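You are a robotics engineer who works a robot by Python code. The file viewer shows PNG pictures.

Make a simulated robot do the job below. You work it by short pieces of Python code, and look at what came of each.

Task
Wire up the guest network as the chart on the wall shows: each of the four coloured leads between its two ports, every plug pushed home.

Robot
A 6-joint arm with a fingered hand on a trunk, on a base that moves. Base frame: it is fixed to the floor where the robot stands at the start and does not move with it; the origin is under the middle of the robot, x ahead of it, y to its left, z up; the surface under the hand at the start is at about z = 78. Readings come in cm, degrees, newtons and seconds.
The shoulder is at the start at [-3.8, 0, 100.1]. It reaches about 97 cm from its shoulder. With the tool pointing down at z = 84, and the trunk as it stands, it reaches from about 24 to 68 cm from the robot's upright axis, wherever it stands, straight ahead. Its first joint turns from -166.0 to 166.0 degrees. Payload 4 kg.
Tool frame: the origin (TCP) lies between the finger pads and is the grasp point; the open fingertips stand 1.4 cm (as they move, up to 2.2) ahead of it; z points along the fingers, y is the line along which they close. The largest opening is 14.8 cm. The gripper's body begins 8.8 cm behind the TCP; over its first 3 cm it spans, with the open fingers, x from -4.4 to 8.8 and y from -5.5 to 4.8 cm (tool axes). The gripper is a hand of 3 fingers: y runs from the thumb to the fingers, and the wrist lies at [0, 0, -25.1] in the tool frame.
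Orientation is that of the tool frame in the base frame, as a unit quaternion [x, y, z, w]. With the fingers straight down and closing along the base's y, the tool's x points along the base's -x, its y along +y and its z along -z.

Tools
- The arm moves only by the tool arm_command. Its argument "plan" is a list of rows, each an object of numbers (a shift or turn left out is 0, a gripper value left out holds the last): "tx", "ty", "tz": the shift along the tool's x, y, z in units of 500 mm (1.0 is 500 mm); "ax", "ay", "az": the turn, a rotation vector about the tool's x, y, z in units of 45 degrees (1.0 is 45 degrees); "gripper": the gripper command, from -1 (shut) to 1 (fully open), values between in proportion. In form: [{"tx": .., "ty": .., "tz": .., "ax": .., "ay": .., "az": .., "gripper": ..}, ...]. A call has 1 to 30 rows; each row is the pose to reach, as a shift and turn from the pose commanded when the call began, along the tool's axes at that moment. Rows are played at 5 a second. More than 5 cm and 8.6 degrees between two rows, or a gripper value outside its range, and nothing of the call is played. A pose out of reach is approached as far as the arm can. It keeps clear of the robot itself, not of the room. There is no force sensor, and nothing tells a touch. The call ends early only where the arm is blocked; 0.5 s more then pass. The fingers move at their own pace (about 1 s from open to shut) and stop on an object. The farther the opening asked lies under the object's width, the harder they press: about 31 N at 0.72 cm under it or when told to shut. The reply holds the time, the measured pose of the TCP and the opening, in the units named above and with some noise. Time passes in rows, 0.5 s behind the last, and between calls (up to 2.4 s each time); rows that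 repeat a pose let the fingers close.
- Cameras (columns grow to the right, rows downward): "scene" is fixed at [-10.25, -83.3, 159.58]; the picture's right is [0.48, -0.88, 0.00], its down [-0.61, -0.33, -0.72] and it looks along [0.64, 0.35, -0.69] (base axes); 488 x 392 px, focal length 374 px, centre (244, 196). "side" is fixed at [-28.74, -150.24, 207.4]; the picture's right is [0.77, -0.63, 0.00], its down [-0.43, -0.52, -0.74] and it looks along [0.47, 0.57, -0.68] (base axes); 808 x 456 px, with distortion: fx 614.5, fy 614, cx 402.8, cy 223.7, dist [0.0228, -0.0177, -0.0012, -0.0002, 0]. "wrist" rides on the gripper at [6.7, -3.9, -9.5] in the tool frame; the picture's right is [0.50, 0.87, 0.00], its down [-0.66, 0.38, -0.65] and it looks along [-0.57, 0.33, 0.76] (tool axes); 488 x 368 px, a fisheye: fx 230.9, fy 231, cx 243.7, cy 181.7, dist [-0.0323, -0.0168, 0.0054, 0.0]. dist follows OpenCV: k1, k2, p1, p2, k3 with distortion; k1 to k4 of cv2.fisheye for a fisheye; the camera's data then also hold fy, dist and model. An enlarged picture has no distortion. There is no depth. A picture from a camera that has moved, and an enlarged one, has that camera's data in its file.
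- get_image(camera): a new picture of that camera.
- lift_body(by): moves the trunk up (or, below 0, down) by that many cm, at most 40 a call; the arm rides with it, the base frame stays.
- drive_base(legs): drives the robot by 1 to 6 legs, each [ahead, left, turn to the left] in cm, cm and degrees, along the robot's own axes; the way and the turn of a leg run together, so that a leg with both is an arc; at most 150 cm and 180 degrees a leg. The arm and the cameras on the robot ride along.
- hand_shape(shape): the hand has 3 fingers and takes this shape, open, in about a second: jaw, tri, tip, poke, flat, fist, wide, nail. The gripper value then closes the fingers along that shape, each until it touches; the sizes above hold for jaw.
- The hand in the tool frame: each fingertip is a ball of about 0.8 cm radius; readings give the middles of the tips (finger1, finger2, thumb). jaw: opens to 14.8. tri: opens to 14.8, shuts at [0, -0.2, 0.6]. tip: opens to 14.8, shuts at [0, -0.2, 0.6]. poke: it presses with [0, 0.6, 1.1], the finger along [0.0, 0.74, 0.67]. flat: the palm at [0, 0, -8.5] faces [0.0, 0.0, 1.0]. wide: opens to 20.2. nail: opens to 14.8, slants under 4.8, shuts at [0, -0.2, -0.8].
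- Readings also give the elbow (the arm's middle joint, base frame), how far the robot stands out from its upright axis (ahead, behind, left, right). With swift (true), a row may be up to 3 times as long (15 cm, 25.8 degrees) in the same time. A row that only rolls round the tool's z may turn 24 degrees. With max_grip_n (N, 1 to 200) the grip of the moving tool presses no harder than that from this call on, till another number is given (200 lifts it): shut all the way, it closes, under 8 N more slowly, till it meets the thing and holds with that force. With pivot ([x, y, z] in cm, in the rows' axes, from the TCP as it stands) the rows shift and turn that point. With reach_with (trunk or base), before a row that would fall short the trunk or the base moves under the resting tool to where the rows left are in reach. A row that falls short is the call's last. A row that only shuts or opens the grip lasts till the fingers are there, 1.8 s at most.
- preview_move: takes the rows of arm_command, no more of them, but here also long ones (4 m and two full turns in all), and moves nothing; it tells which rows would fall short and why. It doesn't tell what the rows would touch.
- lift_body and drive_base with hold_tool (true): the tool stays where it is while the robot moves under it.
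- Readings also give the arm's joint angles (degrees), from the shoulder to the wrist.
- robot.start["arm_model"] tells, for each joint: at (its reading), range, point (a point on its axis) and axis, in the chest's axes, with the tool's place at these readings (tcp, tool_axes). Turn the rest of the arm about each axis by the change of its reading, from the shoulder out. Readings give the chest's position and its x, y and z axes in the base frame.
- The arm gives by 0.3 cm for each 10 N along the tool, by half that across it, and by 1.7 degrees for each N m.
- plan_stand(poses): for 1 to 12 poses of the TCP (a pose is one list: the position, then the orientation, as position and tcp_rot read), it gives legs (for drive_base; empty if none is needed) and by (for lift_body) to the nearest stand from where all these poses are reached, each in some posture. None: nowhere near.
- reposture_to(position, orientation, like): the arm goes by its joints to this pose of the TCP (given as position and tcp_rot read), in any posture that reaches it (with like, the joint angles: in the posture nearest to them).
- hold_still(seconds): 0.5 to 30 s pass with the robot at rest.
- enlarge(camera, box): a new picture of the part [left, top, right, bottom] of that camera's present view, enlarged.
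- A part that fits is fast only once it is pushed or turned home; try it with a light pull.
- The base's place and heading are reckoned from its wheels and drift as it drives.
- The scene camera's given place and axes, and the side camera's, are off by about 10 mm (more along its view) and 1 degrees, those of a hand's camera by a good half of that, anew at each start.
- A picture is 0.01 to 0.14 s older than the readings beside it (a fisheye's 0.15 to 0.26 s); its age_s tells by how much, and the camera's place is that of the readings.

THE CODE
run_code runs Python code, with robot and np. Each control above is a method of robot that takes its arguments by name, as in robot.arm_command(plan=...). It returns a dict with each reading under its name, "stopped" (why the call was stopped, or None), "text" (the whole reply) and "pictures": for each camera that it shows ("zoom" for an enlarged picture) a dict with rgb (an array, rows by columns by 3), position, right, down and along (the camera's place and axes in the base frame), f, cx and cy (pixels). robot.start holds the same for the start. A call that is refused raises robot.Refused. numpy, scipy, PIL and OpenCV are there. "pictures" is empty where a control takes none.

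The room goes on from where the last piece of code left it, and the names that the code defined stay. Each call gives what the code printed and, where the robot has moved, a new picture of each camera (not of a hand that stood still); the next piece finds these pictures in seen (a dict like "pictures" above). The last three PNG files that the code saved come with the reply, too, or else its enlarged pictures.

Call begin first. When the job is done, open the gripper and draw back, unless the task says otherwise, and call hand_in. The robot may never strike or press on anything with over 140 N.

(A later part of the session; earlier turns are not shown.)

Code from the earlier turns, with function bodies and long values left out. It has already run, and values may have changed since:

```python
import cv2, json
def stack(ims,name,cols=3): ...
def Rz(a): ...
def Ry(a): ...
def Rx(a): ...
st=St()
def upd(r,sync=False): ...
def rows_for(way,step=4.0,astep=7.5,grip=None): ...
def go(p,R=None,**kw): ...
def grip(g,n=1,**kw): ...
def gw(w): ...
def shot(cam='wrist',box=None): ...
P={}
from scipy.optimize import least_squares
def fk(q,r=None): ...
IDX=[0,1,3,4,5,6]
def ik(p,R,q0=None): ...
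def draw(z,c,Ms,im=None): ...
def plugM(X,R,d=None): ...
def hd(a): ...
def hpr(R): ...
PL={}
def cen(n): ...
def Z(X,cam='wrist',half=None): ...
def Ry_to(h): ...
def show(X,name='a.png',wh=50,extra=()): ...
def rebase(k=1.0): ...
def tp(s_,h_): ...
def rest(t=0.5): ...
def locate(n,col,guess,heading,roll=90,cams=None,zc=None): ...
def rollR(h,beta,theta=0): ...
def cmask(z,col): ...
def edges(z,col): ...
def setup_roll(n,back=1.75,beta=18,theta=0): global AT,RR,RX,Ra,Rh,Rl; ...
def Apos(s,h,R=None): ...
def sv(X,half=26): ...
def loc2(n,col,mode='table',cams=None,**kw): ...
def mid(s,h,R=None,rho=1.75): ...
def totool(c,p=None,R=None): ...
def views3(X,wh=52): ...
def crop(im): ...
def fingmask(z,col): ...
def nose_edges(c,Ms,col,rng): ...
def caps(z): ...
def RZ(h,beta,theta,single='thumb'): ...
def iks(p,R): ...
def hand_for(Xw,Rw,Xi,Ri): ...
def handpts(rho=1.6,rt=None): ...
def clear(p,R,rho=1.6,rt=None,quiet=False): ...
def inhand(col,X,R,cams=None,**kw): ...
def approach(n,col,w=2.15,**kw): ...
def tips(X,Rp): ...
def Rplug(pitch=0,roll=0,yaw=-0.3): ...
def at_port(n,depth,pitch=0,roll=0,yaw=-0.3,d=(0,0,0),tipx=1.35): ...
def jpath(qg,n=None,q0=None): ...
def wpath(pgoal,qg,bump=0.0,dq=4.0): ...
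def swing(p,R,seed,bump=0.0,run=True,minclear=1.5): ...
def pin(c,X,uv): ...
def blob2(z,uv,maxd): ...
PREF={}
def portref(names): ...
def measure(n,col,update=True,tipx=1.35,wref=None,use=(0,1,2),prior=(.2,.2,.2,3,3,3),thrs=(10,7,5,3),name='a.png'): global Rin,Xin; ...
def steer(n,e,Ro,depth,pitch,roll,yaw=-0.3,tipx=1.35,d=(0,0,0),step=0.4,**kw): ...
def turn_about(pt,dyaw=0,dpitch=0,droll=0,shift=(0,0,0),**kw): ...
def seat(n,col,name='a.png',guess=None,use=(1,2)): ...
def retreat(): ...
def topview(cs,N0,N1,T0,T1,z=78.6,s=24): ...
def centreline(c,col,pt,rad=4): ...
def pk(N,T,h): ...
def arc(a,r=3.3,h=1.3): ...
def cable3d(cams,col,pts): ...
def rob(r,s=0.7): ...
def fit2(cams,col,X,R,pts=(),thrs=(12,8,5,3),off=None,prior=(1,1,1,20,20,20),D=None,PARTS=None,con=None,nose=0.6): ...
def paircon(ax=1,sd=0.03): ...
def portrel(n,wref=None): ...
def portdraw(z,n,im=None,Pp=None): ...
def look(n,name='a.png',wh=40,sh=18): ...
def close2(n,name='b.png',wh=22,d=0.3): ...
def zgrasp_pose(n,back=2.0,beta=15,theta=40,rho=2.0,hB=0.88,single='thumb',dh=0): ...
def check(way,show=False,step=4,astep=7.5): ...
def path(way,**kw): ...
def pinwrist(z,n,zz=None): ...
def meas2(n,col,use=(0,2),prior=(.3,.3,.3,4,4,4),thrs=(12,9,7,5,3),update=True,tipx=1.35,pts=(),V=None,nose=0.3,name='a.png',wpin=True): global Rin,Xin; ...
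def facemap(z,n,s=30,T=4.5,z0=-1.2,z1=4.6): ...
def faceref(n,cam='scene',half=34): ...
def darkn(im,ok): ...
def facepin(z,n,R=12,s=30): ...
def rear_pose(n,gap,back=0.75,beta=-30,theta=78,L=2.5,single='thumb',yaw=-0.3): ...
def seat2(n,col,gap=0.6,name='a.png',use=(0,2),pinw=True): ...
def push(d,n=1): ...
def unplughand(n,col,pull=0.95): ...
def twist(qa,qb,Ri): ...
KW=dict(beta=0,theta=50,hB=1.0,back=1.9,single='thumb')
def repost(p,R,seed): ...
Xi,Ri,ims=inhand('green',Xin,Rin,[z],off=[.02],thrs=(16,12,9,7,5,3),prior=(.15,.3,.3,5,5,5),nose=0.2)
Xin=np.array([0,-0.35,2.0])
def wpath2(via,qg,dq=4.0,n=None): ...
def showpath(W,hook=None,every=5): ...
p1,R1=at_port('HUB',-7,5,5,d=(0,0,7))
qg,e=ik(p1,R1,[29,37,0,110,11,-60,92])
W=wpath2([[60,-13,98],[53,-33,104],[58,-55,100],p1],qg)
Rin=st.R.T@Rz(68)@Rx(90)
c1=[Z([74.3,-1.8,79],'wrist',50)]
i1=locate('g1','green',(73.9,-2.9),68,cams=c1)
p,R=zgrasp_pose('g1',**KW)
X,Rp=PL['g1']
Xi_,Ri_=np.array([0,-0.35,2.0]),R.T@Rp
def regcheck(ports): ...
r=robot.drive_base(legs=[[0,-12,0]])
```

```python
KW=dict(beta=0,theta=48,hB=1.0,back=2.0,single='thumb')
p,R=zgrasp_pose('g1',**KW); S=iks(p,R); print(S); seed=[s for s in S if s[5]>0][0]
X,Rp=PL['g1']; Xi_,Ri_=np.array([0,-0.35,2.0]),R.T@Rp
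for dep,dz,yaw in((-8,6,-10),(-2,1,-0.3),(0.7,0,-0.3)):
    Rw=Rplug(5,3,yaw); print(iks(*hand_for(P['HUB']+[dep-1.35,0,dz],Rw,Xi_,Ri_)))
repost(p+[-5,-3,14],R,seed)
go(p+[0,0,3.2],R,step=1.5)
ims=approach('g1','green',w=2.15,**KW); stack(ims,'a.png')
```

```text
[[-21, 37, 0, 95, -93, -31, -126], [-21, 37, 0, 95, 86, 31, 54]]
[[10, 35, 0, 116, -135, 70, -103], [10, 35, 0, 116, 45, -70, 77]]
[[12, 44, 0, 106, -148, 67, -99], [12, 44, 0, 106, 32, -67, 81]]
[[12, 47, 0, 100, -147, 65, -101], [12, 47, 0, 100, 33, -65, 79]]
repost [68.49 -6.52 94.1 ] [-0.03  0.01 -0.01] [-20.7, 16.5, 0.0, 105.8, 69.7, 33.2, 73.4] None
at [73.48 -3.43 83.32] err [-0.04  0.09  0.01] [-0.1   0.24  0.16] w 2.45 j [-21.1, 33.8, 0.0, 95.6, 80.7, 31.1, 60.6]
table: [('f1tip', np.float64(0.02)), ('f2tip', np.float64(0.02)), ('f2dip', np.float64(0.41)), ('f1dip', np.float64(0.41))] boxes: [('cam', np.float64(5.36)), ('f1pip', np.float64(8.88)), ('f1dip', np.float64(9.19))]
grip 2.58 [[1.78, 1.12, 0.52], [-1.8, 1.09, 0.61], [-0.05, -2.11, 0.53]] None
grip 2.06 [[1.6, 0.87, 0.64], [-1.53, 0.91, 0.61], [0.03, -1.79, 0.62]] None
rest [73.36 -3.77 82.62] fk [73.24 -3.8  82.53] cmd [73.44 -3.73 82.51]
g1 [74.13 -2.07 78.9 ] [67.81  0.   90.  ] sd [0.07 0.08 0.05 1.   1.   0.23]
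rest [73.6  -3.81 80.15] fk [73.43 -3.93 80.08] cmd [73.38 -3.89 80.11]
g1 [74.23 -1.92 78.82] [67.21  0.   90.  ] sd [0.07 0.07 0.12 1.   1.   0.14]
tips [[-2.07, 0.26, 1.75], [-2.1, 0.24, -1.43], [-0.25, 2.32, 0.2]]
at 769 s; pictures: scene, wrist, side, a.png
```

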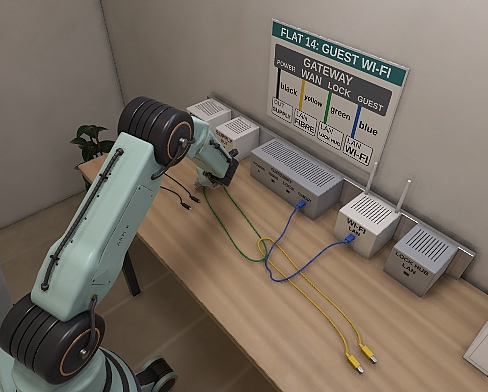

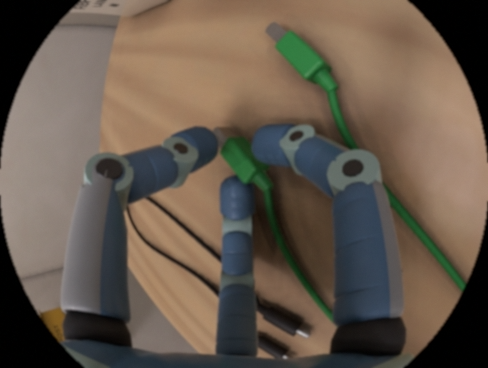

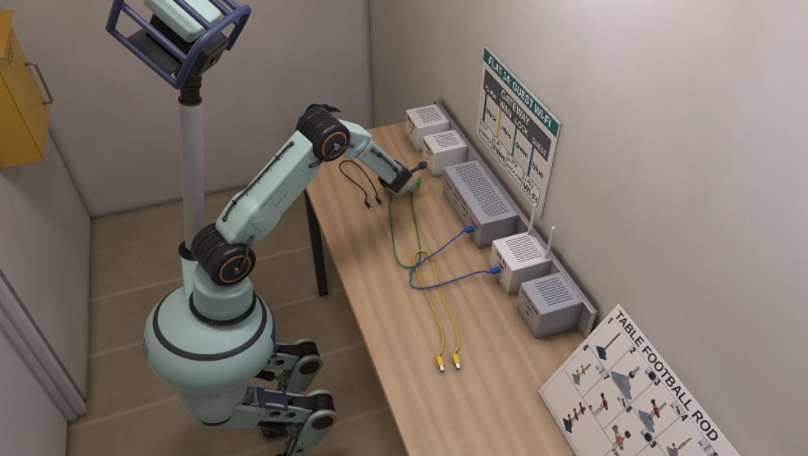

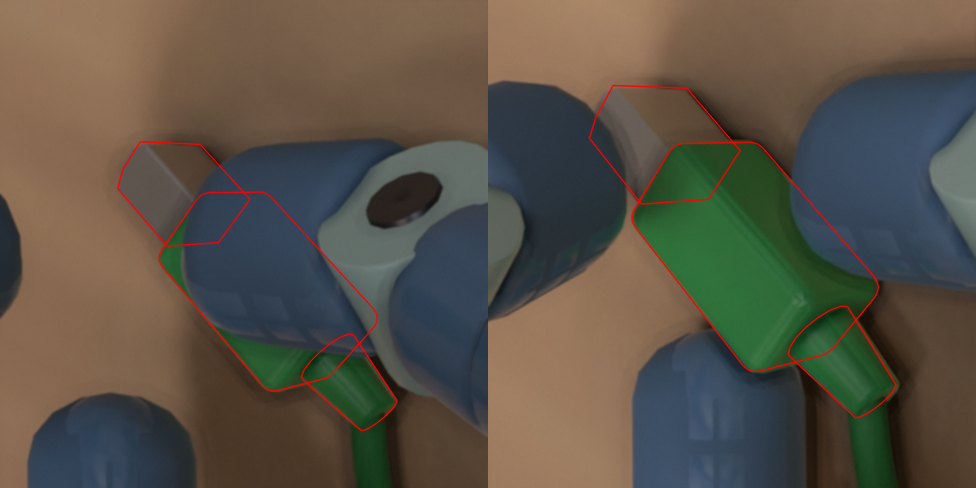

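```python
X,Rp=PL['g1']
def closez(n,low=0.15,side=0.05):
    global Xin,Rin
    X,Rp=PL[n]; h=hpr(Rp)[0]
    go(st.cp+hd(h+90)*side,step=0.2,quiet=True)
    grip(gw(1.8),3,max_grip_n=4)
    go(st.cp+[0,0,-low],step=0.2,quiet=True)
    grip(gw(1.45),3); grip(gw(1.1),3); print(tips(X,Rp))
    Xin,Rin=st.R.T@(X-st.p),st.R.T@Rp; Xin[0]=0; print(Xin)
    z=Z(cen(n),'wrist',48); return draw(z,z,plugM(X,Rp))
a=closez('g1')
go(st.cp+[0,0,1.5],step=0.5,quiet=True); go(st.cp+[-3,-1,5],step=1.2)
z=Z(st.p+st.R@(Xin-Rin[:,0]*1.0),'wrist',48); stack([a,draw(z,z,plugM(st.p+st.R@Xin,st.R@Rin))],'a.png')
def plugway(lst): return [hand_for(p,Rz(h)@Ry(pi)@Rx(ro),Xin,Rin) for p,h,pi,ro in lst]
def showway(way,hook=None,every=4,step=2.0,astep=5):
    q=np.array(st.r['joint angles'],float); rows=rows_for(way,step,astep); mj=0
    for k,(p,R) in enumerate(rows):
        q2,e=ik(p,R,q); mj=max(mj,np.abs(q2-q).max()); q=q2
        if k%every==0 or k==len(rows)-1: print(p.round(0),'j',q[IDX].round(0),'e %.1f'%e,'hpr',hpr(R@Rin).round(0),'clear',np.round(clear(p,R,quiet=True),1),'' if hook is None else 'len %.0f'%np.linalg.norm(p-hook))
    print('rows',len(rows),'max jump',mj)
way=plugway([([62,-8,92],105,5,90),([54,-18,96],150,12,90),([51,-33,98],195,15,90),([53,-48,97],240,12,80),([60,-60,95],285,8,55),([69,-66,92],325,5,25),(P['HUB']+[-8,0,6],350,5,5)])
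showway(way,np.array([69,-35,78.5]))
```

```text
grip 1.6 [[1.46, 0.89, 0.63], [-1.58, 0.96, 0.6], [0.02, -1.73, 0.64]] None
grip 1.67 [[1.3, 0.59, 0.47], [-1.19, 0.55, 0.49], [0.0, -1.36, 0.36]] None
grip 1.67 [[1.3, 0.59, 0.47], [-1.29, 0.55, 0.48], [0.0, -1.36, 0.36]] None
[[-2.08, 0.45, 1.23], [-2.07, 0.47, -1.36], [-0.87, 1.98, -0.09]]
[ 0.   -0.46  2.33]
at [70.4  -4.92 86.45] err [ 0.06 -0.05 -0.01] [ 0.29 -0.07 -0.11] w 1.67 j [-21.3, 26.5, 0.0, 104.1, 84.6, 30.2, 57.2]
[69. -5. 87.] j [-20.  26. 103.  76.  34.  61.] e 0.0 hpr [72.  1. 90.] clear [ 7.3 12. ] len 31
[65. -8. 91.] j [-17.  23.  99.  57.  50.  65.] e 0.0 hpr [91.  3. 90.] clear [10.8 15.3] len 30
[ 62. -11.  94.] j [-15.  21.  94.  44.  66.  61.] e 0.0 hpr [109.   6.  90.] clear [13.8 18.6] len 30
[ 59. -14.  95.] j [-15.  21.  90.  34.  78.  53.] e 0.0 hpr [127.   8.  89.] clear [15.5 21.4] len 29
[ 56. -18.  97.] j [-16.  19.  88.  24.  87.  42.] e 0.0 hpr [145.  11.  90.] clear [17.2 24.6] len 28
[ 55. -23.  98.] j [-15.  18.  88.  15.  94.  28.] e 0.0 hpr [163.  13.  90.] clear [18.3 26.5] len 27
[ 53. -28.  99.] j [-14.  16.  90.   4.  97.  11.] e 0.0 hpr [-179.   14.   90.] clear [19.1 28. ] len 27
[ 53. -34. 100.] j [-13.  13.  93.  -6.  97.  -6.] e 0.0 hpr [-160.   14.   89.] clear [19.6 29.1] len 27
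[ 53. -40.  99.] j [-11.  12.  96. -15.  95. -27.] e 0.0 hpr [-142.   13.   85.] clear [19.1 27.9] len 26
[ 54. -45.  99.] j [ -7.  10. 100. -24.  89. -47.] e 0.0 hpr [-124.   12.   81.] clear [18.6 27. ] len 27
[ 56. -50.  98.] j [ -5.  12. 100. -32.  86. -65.] e 0.0 hpr [-108.    9.   74.] clear [17.6 25.3] len 28
[ 58. -54.  97.] j [ -3.  14. 101. -41.  81. -82.] e 0.0 hpr [-91.   7.  64.] clear [16.6 23.7] len 29
[ 60. -58.  96.] j [ -1.  15. 103. -50.  74. -98.] e 0.0 hpr [-75.   8.  55.] clear [15.5 22.8] len 30
[ 63. -60.  95.] j [  -1.   19.  106.  -64.   71. -104.] e 0.0 hpr [-61.   4.  44.] clear [13.7 20.1] len 31
[ 66. -62.  94.] j [  -0.   22.  110.  -80.   66. -107.] e 0.0 hpr [-46.   4.  33.] clear [11.8 16.7] len 31
[ 69. -64.  92.] j [   2.   25.  114.  -99.   63. -108.] e 0.0 hpr [-31.   4.  22.] clear [ 9.9 13.3] len 32
[ 73. -66.  90.] j [   6.   31.  115. -122.   65. -104.] e 0.0 hpr [-17.   4.  11.] clear [7.5 9.1] len 34
[ 76. -67.  89.] j [   9.   34.  114. -134.   67. -103.] e 0.0 hpr [-10.   5.   5.] clear [6.5 7.1] len 34
rows 67 max jump 8.243119008746802
at 780 s; pictures: scene, wrist, side, a.png
```

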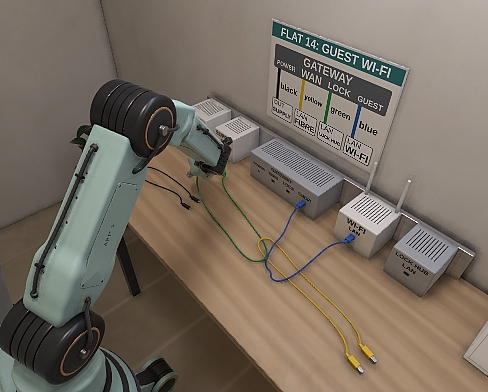

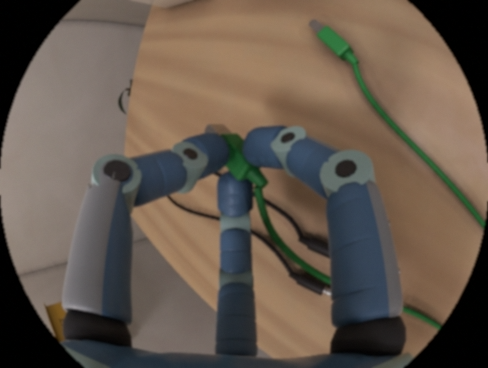

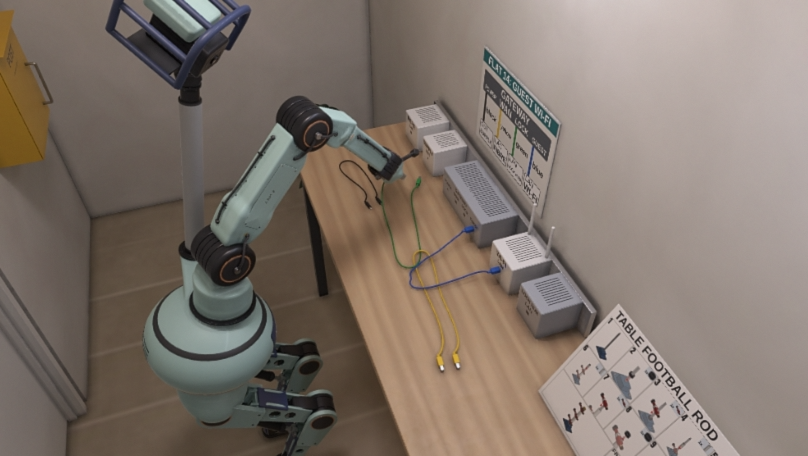

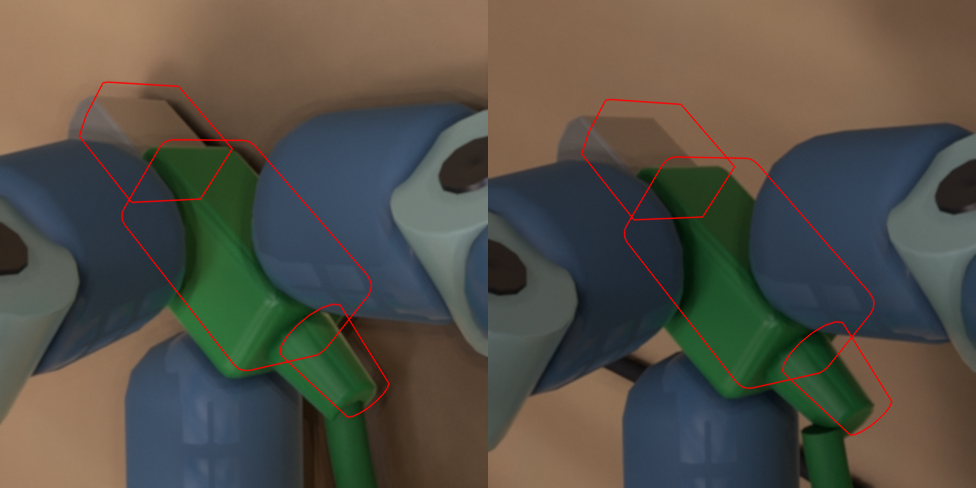

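```python
path(way[:3],step=1.6,astep=4); print(st.r['fingertips'])
```

```text
at [ 52.69 -32.76  99.32] err [ 0.08 -0.21 -0.37] [ 0.18 -0.07 -0.14] w 1.67 j [-13.7, 12.7, 0.0, 93.6, -3.8, 95.9, -1.2]
[[1.3, 0.59, 0.47], [-1.29, 0.55, 0.48], [0.0, -1.36, 0.36]]
at 788 s; pictures: scene, wrist, side
```

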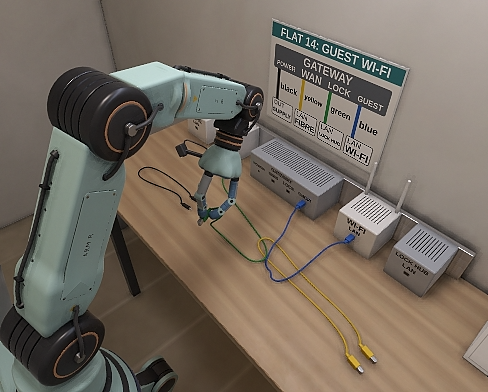

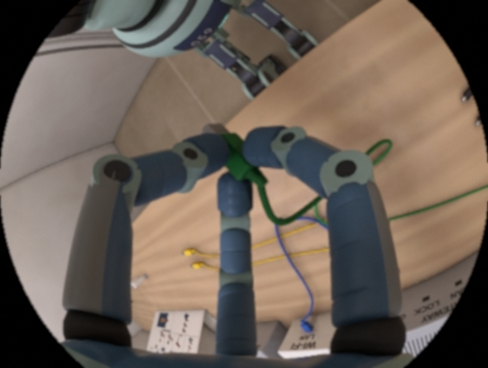

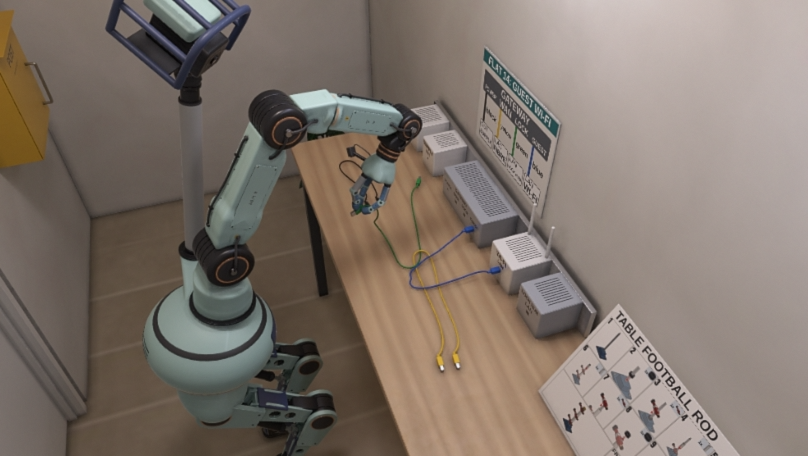

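```python
path(way[3:5],step=1.6,astep=4); a=shot('side')['rgb']; 
path(way[5:],step=1.4,astep=4); print(st.r['fingertips'])
V=views3(st.p+st.R@(Xin-Rin[:,0]*1.0),50)
stack([crop(draw(z,z,plugM(st.p+st.R@Xin,st.R@Rin))) for z in V],'a.png')
```

```text
at [ 60.26 -57.96  96.16] err [ 0.1   0.04 -0.11] [ 0.05 -0.09  0.03] w 1.67 j [-0.8, 15.2, 0.0, 103.9, -50.3, 74.2, -98.0]
at [ 75.52 -66.89  88.96] err [-0.05  0.09 -0.28] [ 0.15 -0.17 -0.14] w 1.65 j [9.5, 34.7, 0.0, 114.2, -134.4, 66.9, -102.7]
[[1.3, 0.59, 0.47], [-1.22, 0.49, 0.49], [0.0, -1.36, 0.36]]
at 800 s; pictures: scene, wrist, side, a.png
```

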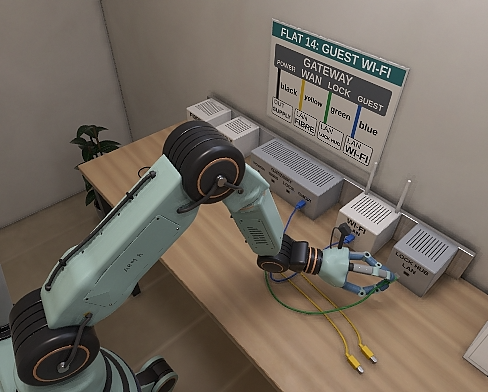

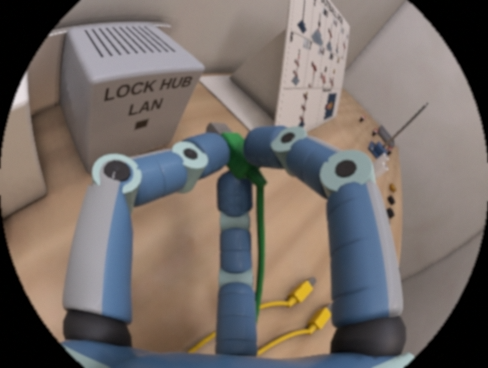

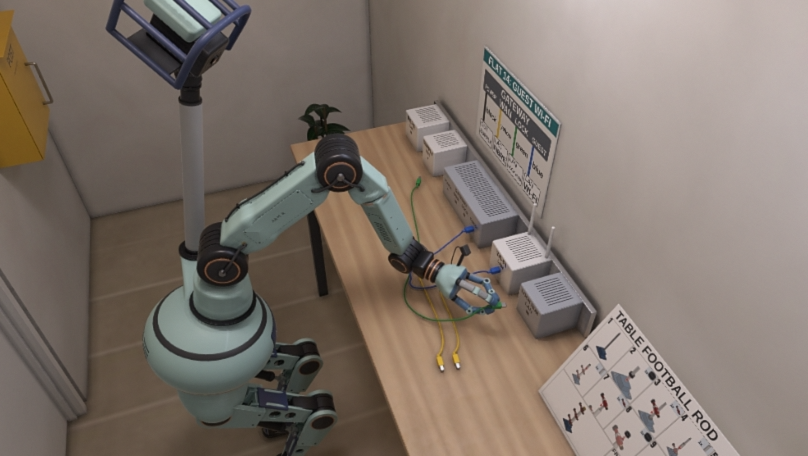

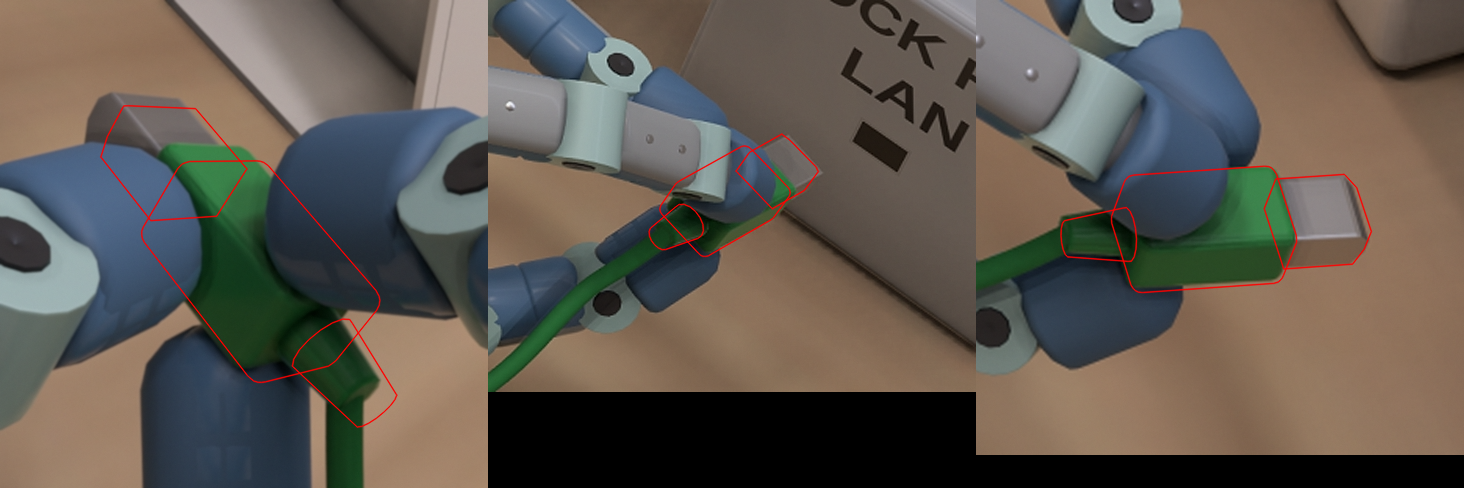

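```python
pts=[(0,[-3.54,0,0],np.array([362,392.]))]
Xi,Ri,ims=inhand('green',Xin,Rin,[totool(z) for z in V],pts=pts,off=[.02,.2,.2],thrs=(16,12,9,7,5,3),prior=(.3,.3,.3,6,6,6),nose=0.3); stack(ims,'b.png'); print(fit2.off)
Xin,Rin=Xi,Ri
p,R=at_port('HUB',-2,7,4,d=(0,0,0.8)); clear(p,R,1.4); clear(*at_port('HUB',0.75,5,2),1.4); print(iks(*at_port('HUB',0.75,5,2)))
go(p,R,step=1,astep=3); rest()
def meas2(n,col,use=(0,2),prior=(.3,.3,.3,4,4,4),thrs=(12,9,7,5,3),update=True,tipx=1.35,pts=(),V=None,nose=0.3,name='a.png',wpin=True):
    global Xin,Rin
    Xw,Rw=st.p+st.R@Xin,st.R@Rin; tip=Xw+Rw[:,0]*tipx; ctr=(tip+P[n])/2-Rw[:,0]*1.4
    if V is None:
        V=[]; 
        for k in use:
            z=Z(ctr,['wrist','scene','side'][k],[64,24,26][k])
            if k==0:
                o=facepin(z,n,R=18) if wpin else None
                if o is None and wpin: o=pinwrist(z,n)
                z['sd']=0.12 if o is None else 0.03
                if o is not None: z['position']=z['position']+o; meas2.wo=o
            else: z['position']=z['position']+PREF[n,z['cam']]; z['sd']=0.02
            V.append(z)
    Xo,Ro,ims=fit2(V,col,Xw,Rw,thrs=thrs,off=[z['sd'] for z in V],prior=prior,pts=pts,nose=nose)
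    e=Xo+Ro[:,0]*tipx-P[n]
    print('tip-port',e,'hpr',hpr(Ro),'sd',fit2.sd,'moved',e+P[n]-tip,'off',np.abs(fit2.off).max(1))
    if update: Xin,Rin=st.R.T@(Xo-st.p),st.R.T@Ro
    meas2.V=V; ims=[crop(portdraw(c,n,draw(z,c,plugM(Xo,Ro) if col!='black' else [m@Ro.T+Xo for m in BLK]))) for z,c in zip(V,fit2.cams)]
    stack([cv2.resize(i,None,fx=1.5,fy=1.5,interpolation=cv2.INTER_CUBIC) for i in ims] if len(ims)<3 else ims,name)
    return e,Ro
e,Ro=meas2('HUB','green',use=(0,1,2),thrs=(16,12,9,7,5,3))
```

```text
in hand [ 0.07 -0.73  2.32] world [ 77.52 -68.25  88.73] [-10.86   6.98   7.94] sd [0.04 0.03 0.06 0.43 0.68 0.86]
  tips in plug frame [[-2.3, 0.26, 1.16], [-2.15, 0.2, -1.36], [-1.08, 1.75, -0.19]]
[[-0.    0.    0.  ]
 [ 0.08 -0.16 -0.14]
 [ 0.17 -0.16  0.05]]
table: [('f2pip', np.float64(1.54)), ('f2lobe', np.float64(2.07)), ('wrist', np.float64(2.27)), ('f2mid', np.float64(2.34))] boxes: [('thtip', np.float64(3.41)), ('thdip', np.float64(3.52)), ('thmid', np.float64(4.17))]
table: [('wrist', np.float64(-0.23)), ('f2pip', np.float64(0.07)), ('f2lobe', np.float64(0.31)), ('palm', np.float64(0.72))] boxes: [('thtip', np.float64(0.69)), ('thdip', np.float64(0.8)), ('thmid', np.float64(1.47))]
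[[12, 49, 0, 101, -150, 70, -100], [12, 49, 0, 101, 30, -70, 80]]
at [ 79.92 -67.4   83.93] err [ 0.11  0.11 -0.38] [ 0.01 -0.17 -0.09] w 1.65 j [13.1, 44.8, 0.0, 107.6, -150.6, 69.5, -98.4]
rest [ 79.92 -67.39  83.96] fk [ 79.77 -67.47  83.87] cmd [ 79.81 -67.51  84.31]
facepin 0.94 [-0.05 -0.04 -0.01]
tip-port [-2.07  0.09  0.68] hpr [-2.76  7.13  2.08] sd [0.02 0.02 0.03 1.46 0.52 0.5 ] moved [-0.19 -0.03 -0.02] off [0.02 0.01 0.01]
at 802 s; pictures: scene, wrist, side, b.png, a.png
```

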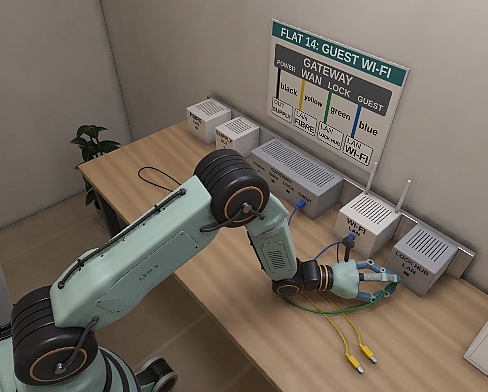

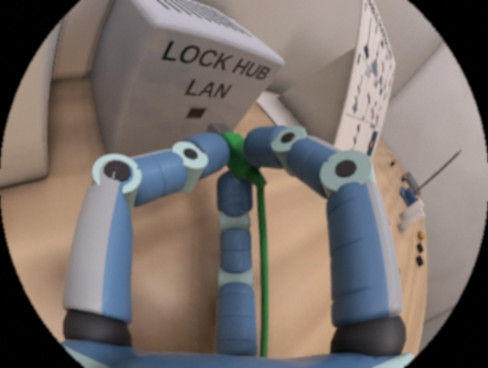

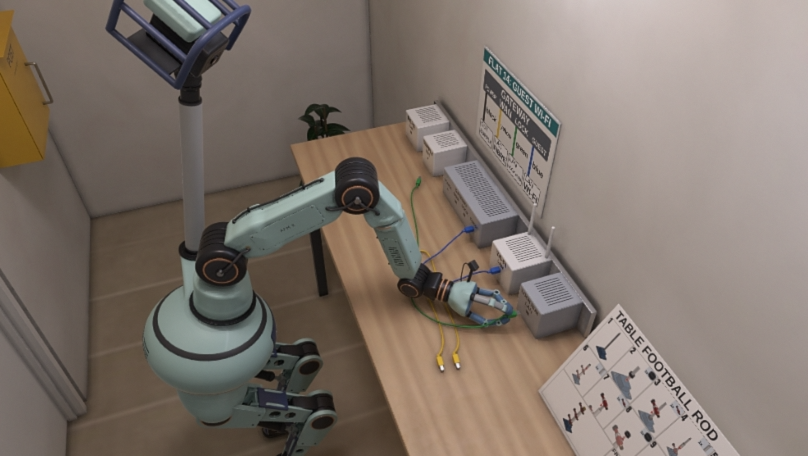

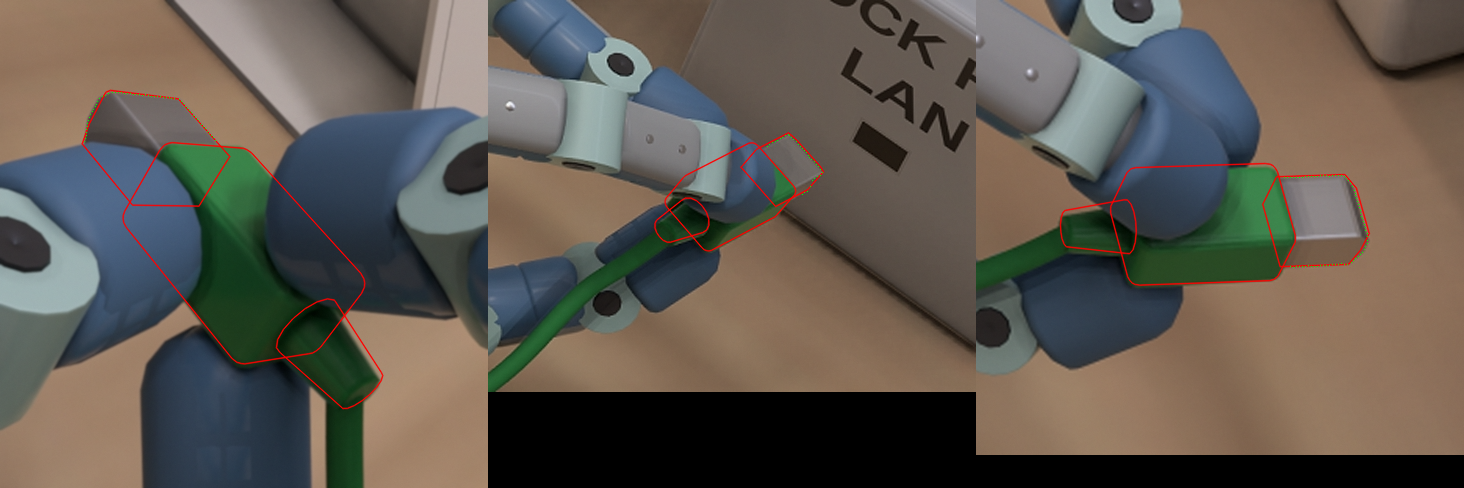

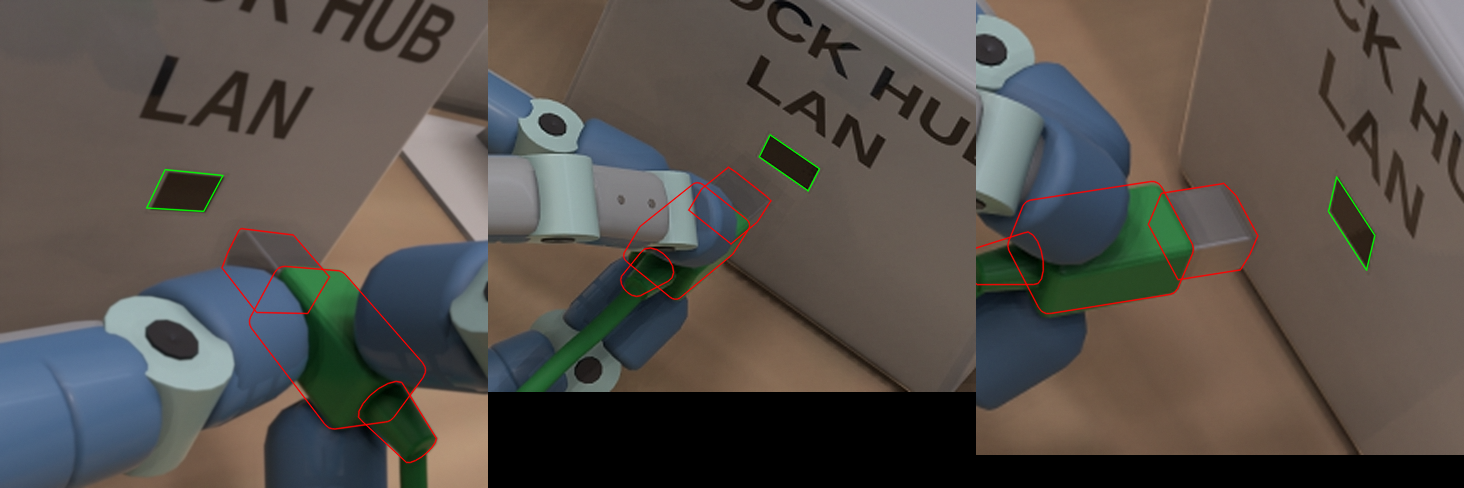

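```python
clear(*at_port('HUB',0.75,7,2.5),1.4)
steer('HUB',e,Ro,-0.9,7.5,3,yaw=-1); rest()
e,Ro=meas2('HUB','green',use=(0,1,2),prior=(.2,.2,.2,2,2,2),name='b.png')
steer('HUB',e,Ro,-0.2,7,2.5,yaw=-1,step=0.2); 
e,Ro=meas2('HUB','green',use=(0,1,2),prior=(.2,.2,.2,2,2,2))
```

```text
table: [('f2pip', np.float64(0.39)), ('f2lobe', np.float64(0.94)), ('wrist', np.float64(1.16)), ('f2mid', np.float64(1.2))] boxes: [('thtip', np.float64(0.56)), ('thdip', np.float64(0.75)), ('thmid', np.float64(1.47))]
at [ 80.98 -67.72  83.74] err [ 0.02 -0.02 -0.04] [-0.12 -0.26 -0.14] w 1.65 j [13.8, 45.2, 0.0, 106.0, -152.8, 67.4, -97.9]
rest [ 80.96 -67.71  83.74] fk [ 80.81 -67.66  83.69] cmd [ 80.96 -67.69  83.78]
facepin 0.95 [ 0.01 -0.04  0.06]
tip-port [-0.97  0.04  0.41] hpr [-1.29  7.35  2.17] sd [0.02 0.02 0.03 1.23 0.48 0.47] moved [ 0.03  0.16 -0.03] off [0.01 0.01 0.01]
at [ 81.6  -67.73  83.19] err [-0.13  0.01 -0.19] [-0.01 -0.22 -0.6 ] w 1.65 j [13.6, 46.3, 0.0, 104.3, -152.5, 66.9, -97.7]
facepin 0.93 [-0.09 -0.14  0.07]
tip-port [-0.33 -0.09 -0.01] hpr [-1.64  7.19  2.37] sd [0.02 0.02 0.03 1.23 0.48 0.46] moved [-0.01 -0.09  0.12] off [0.01 0.02 0.01]
at 805 s; pictures: scene, wrist, side, b.png, a.png
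```

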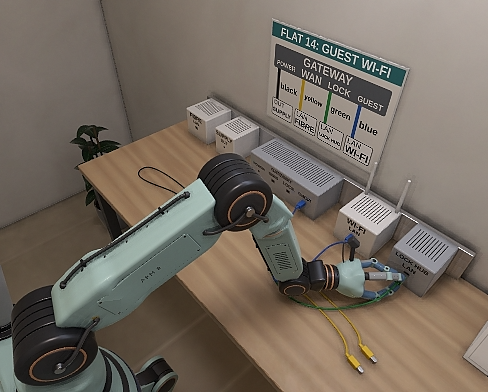

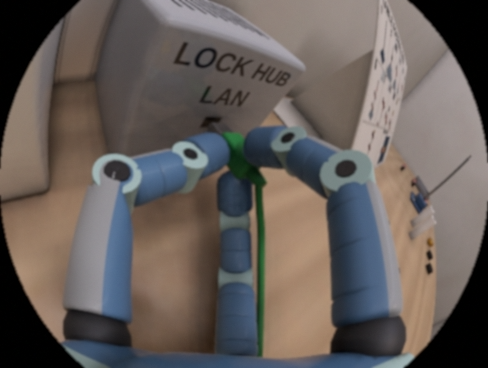

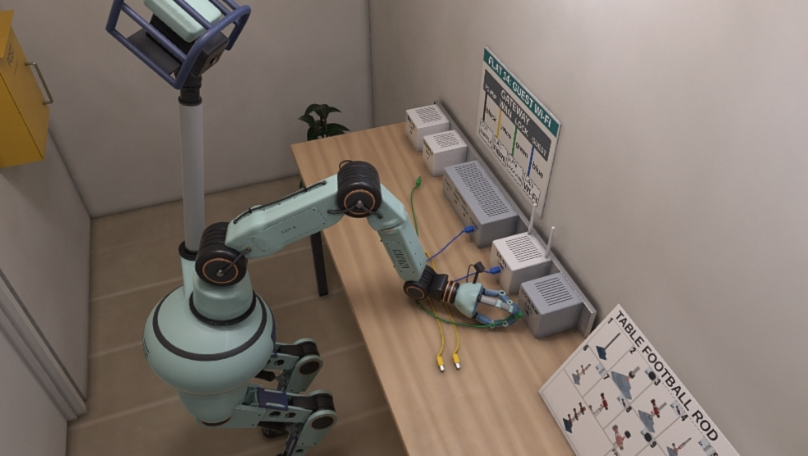

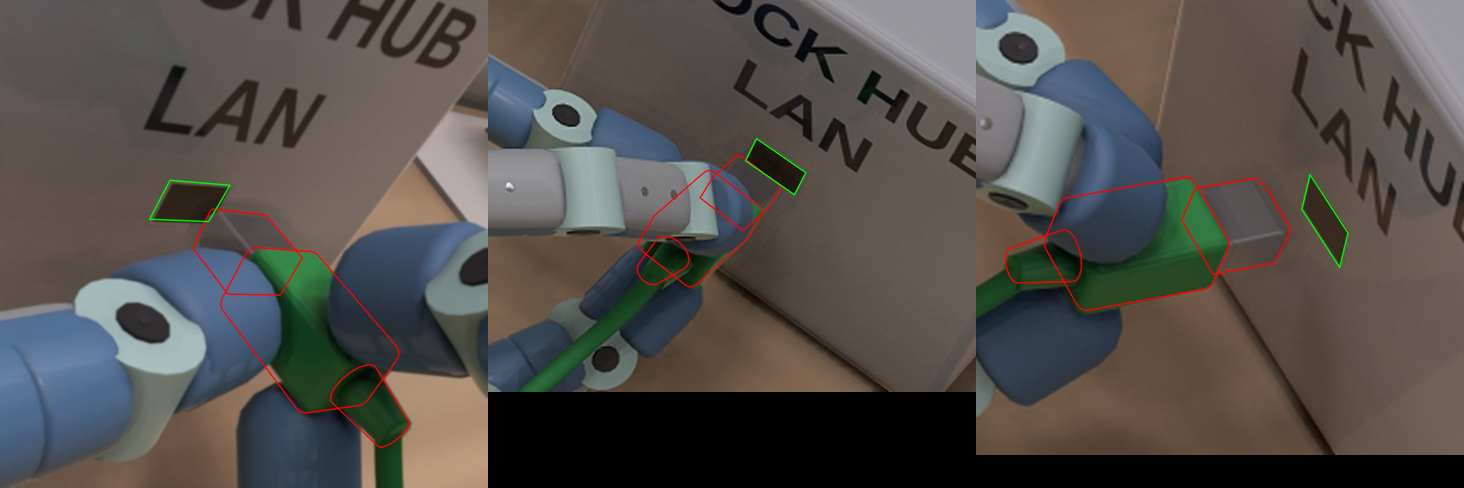

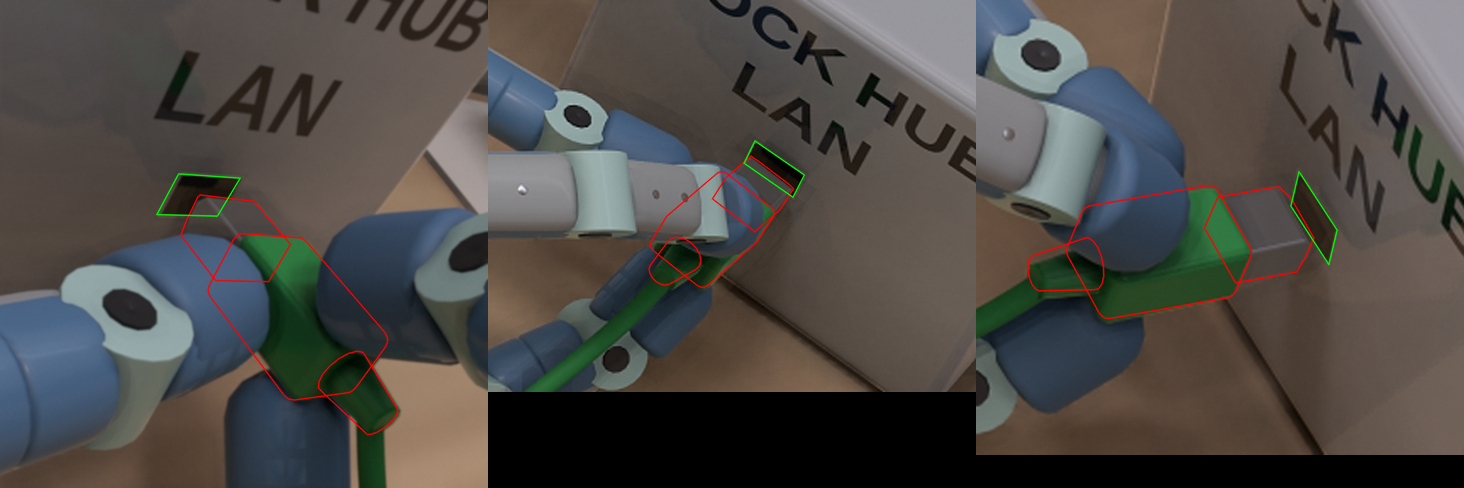

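```python
go(st.cp+[0.25,0.08,0],step=0.12,quiet=True); go(st.cp+[0.45,0,-0.01],step=0.1); print(st.r['fingertips'])
def close3(n,name='b.png',wh=34,d=1.0):
    z=Z(P[n]-[d,0,0],'wrist',wh); z2=Z(P[n]-[d,0,0],'side',16); z3=Z(P[n]-[d,0,0],'scene',14)
    stack([z['rgb'],z3['rgb'],crop(z2['rgb'])],name)
close3('HUB')
```

```text
at [ 82.4  -67.68  83.27] err [-0.02 -0.02 -0.1 ] [-0.07 -0.22 -0.16] w 1.68 j [13.6, 46.6, 0.0, 103.0, -152.7, 66.1, -98.1]
[[1.3, 0.59, 0.47], [-1.22, 0.49, 0.49], [0.0, -1.36, 0.36]]
at 807 s; pictures: scene, wrist, side, b.png
```

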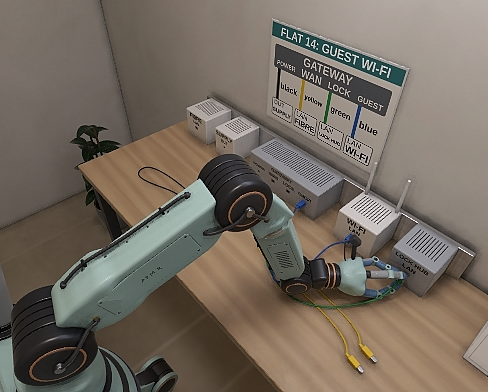

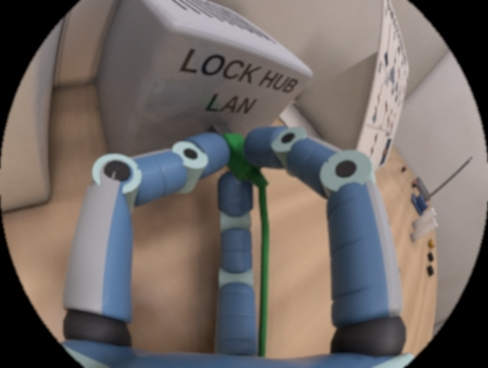

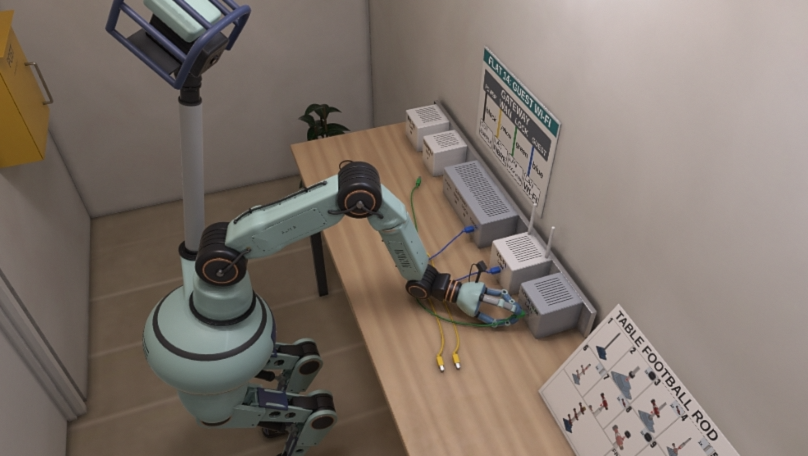

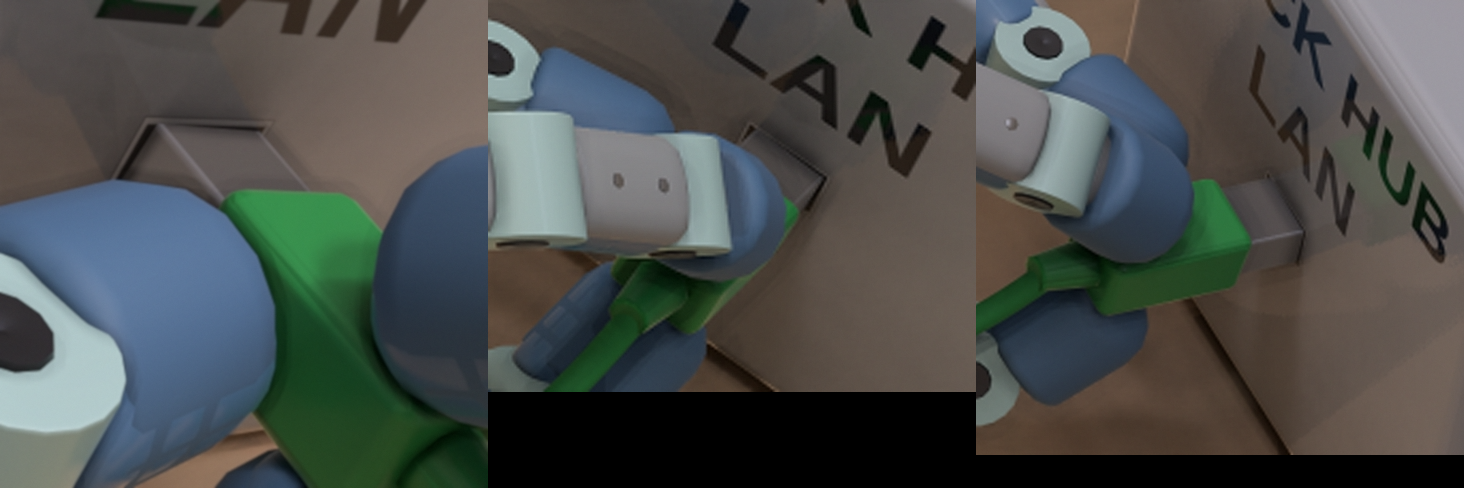

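```python
turn_about(P['HUB'],0,-1.0,-0.5,shift=(0.25,0,0)); go(st.cp+[0.35,0,0],step=0.1); print(st.r['fingertips'])
g=seat2('HUB','green',0.7,use=(0,1,2)); close3('HUB')
```

```text
at [ 82.61 -67.66  83.13] err [-0.06 -0.   -0.19] [ 0.19 -0.16 -0.01] w 1.66 j [13.6, 47.4, 0.0, 102.3, -152.9, 66.9, -97.6]
at [ 83.06 -67.69  83.16] err [ 0.05 -0.04 -0.16] [ 0.25 -0.26 -0.12] w 1.55 j [13.4, 47.6, 0.0, 101.6, -152.5, 66.5, -97.9]
[[1.04, 0.56, 0.41], [-1.15, 0.52, 0.4], [-0.04, -1.2, 0.42]]
facepin 0.90 [-0.08 -0.09  0.04]
HUB gap 1.00 hpr [-1.75  5.2  -0.03] off [[-0.01, 0.0, -0.01], [-0.0, 0.0, 0.0], [0.0, -0.02, -0.01]]
at 809 s; pictures: scene, wrist, side, a.png, b.png
```

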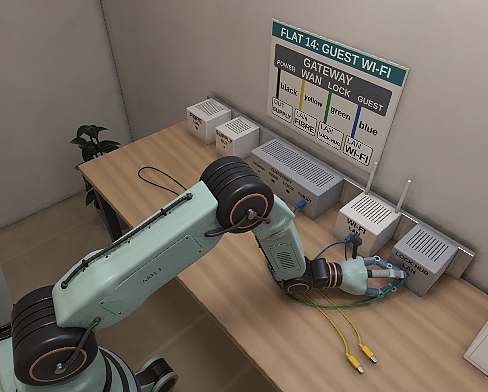

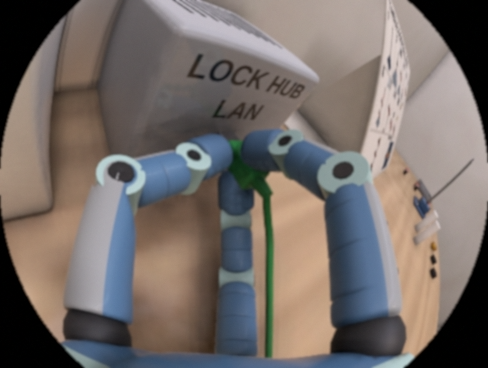

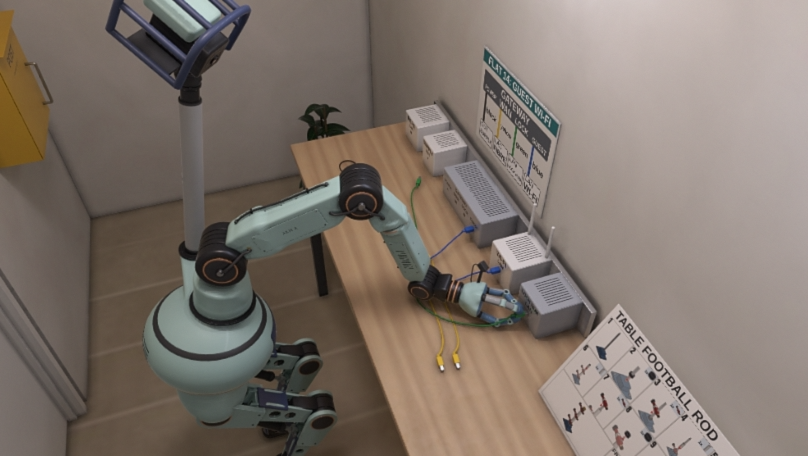

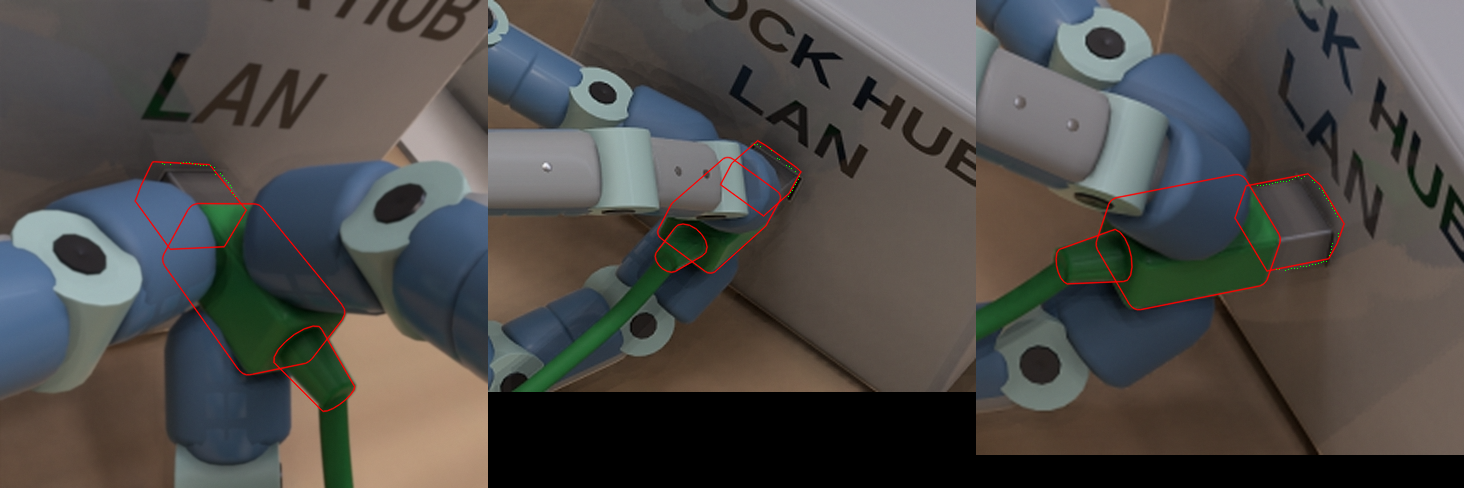

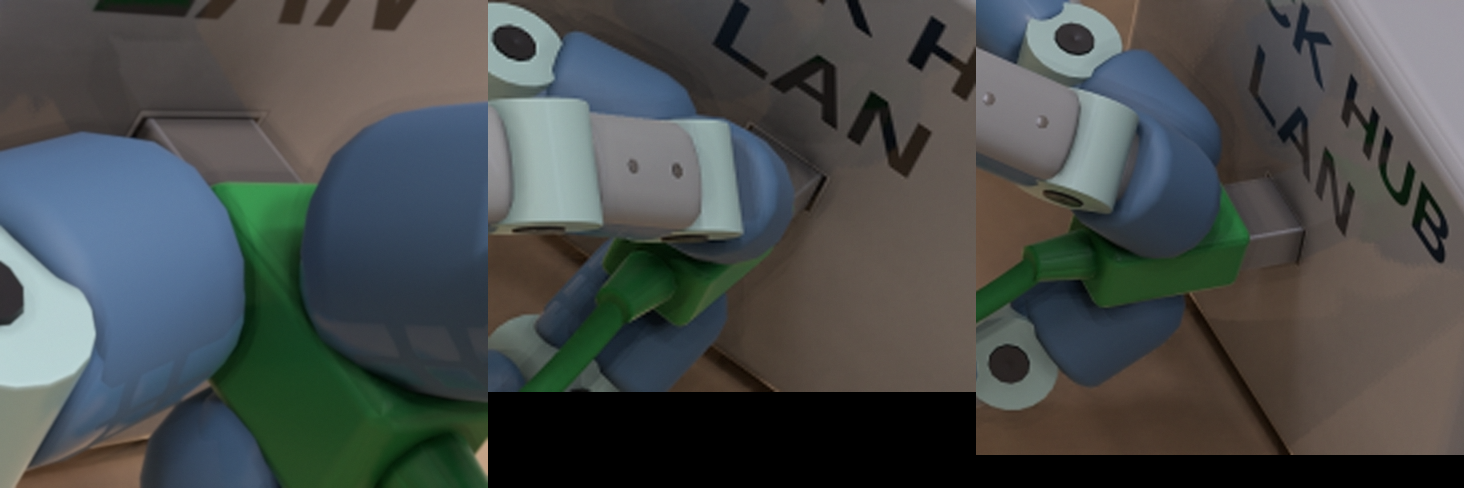

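```python
def wigpush(d,amp=0.05,n=8):
    c0=st.cp.copy(); way=[]
    for k in range(1,n+1):
        a=k*np.pi/2; way.append((c0+[d*k/n,amp*np.cos(a),amp*np.sin(a)],st.cR))
    way.append((c0+[d,0,0],st.cR)); path(way,step=0.3); print(st.r['fingertips'])
grip(gw(1.0),2,max_grip_n=7)
turn_about(P['HUB'],0.7,-1.0,0,shift=(0,0,-0.07)); clear(st.p,st.R,1.3)
wigpush(0.3,0.06)
g=seat2('HUB','green',0.8,use=(0,1,2)); close3('HUB')
```

```text
grip 1.34 [[1.05, 0.48, 0.43], [-0.97, 0.48, 0.39], [-0.01, -0.92, 0.4]] None
at [ 83.01 -67.68  83.13] err [ 0.01  0.01 -0.07] [ 0.1  -0.22 -0.25] w 1.38 j [13.6, 48.1, 0.0, 101.5, -153.5, 67.7, -96.9]
table: [('f2pip', np.float64(0.22)), ('wrist', np.float64(0.57)), ('f2lobe', np.float64(0.61)), ('f2mid', np.float64(1.1))] boxes: [('thtip', np.float64(0.3)), ('thdip', np.float64(0.5)), ('thmid', np.float64(1.2))]
at [ 83.21 -67.72  82.91] err [-0.09 -0.03 -0.29] [ 0.02 -0.21 -0.32] w 1.46 j [13.5, 48.5, 0.0, 100.9, -153.3, 67.5, -97.1]
[[1.05, 0.48, 0.43], [-0.97, 0.48, 0.39], [-0.03, -0.9, 0.28]]
facepin 0.90 [-0.03 -0.15  0.17]
HUB gap 0.89 hpr [-1.92  2.76  0.06] off [[-0.03, -0.0, -0.01], [-0.0, -0.0, -0.0], [0.01, -0.01, -0.0]]
at 813 s; pictures: scene, wrist, side, a.png, b.png
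```

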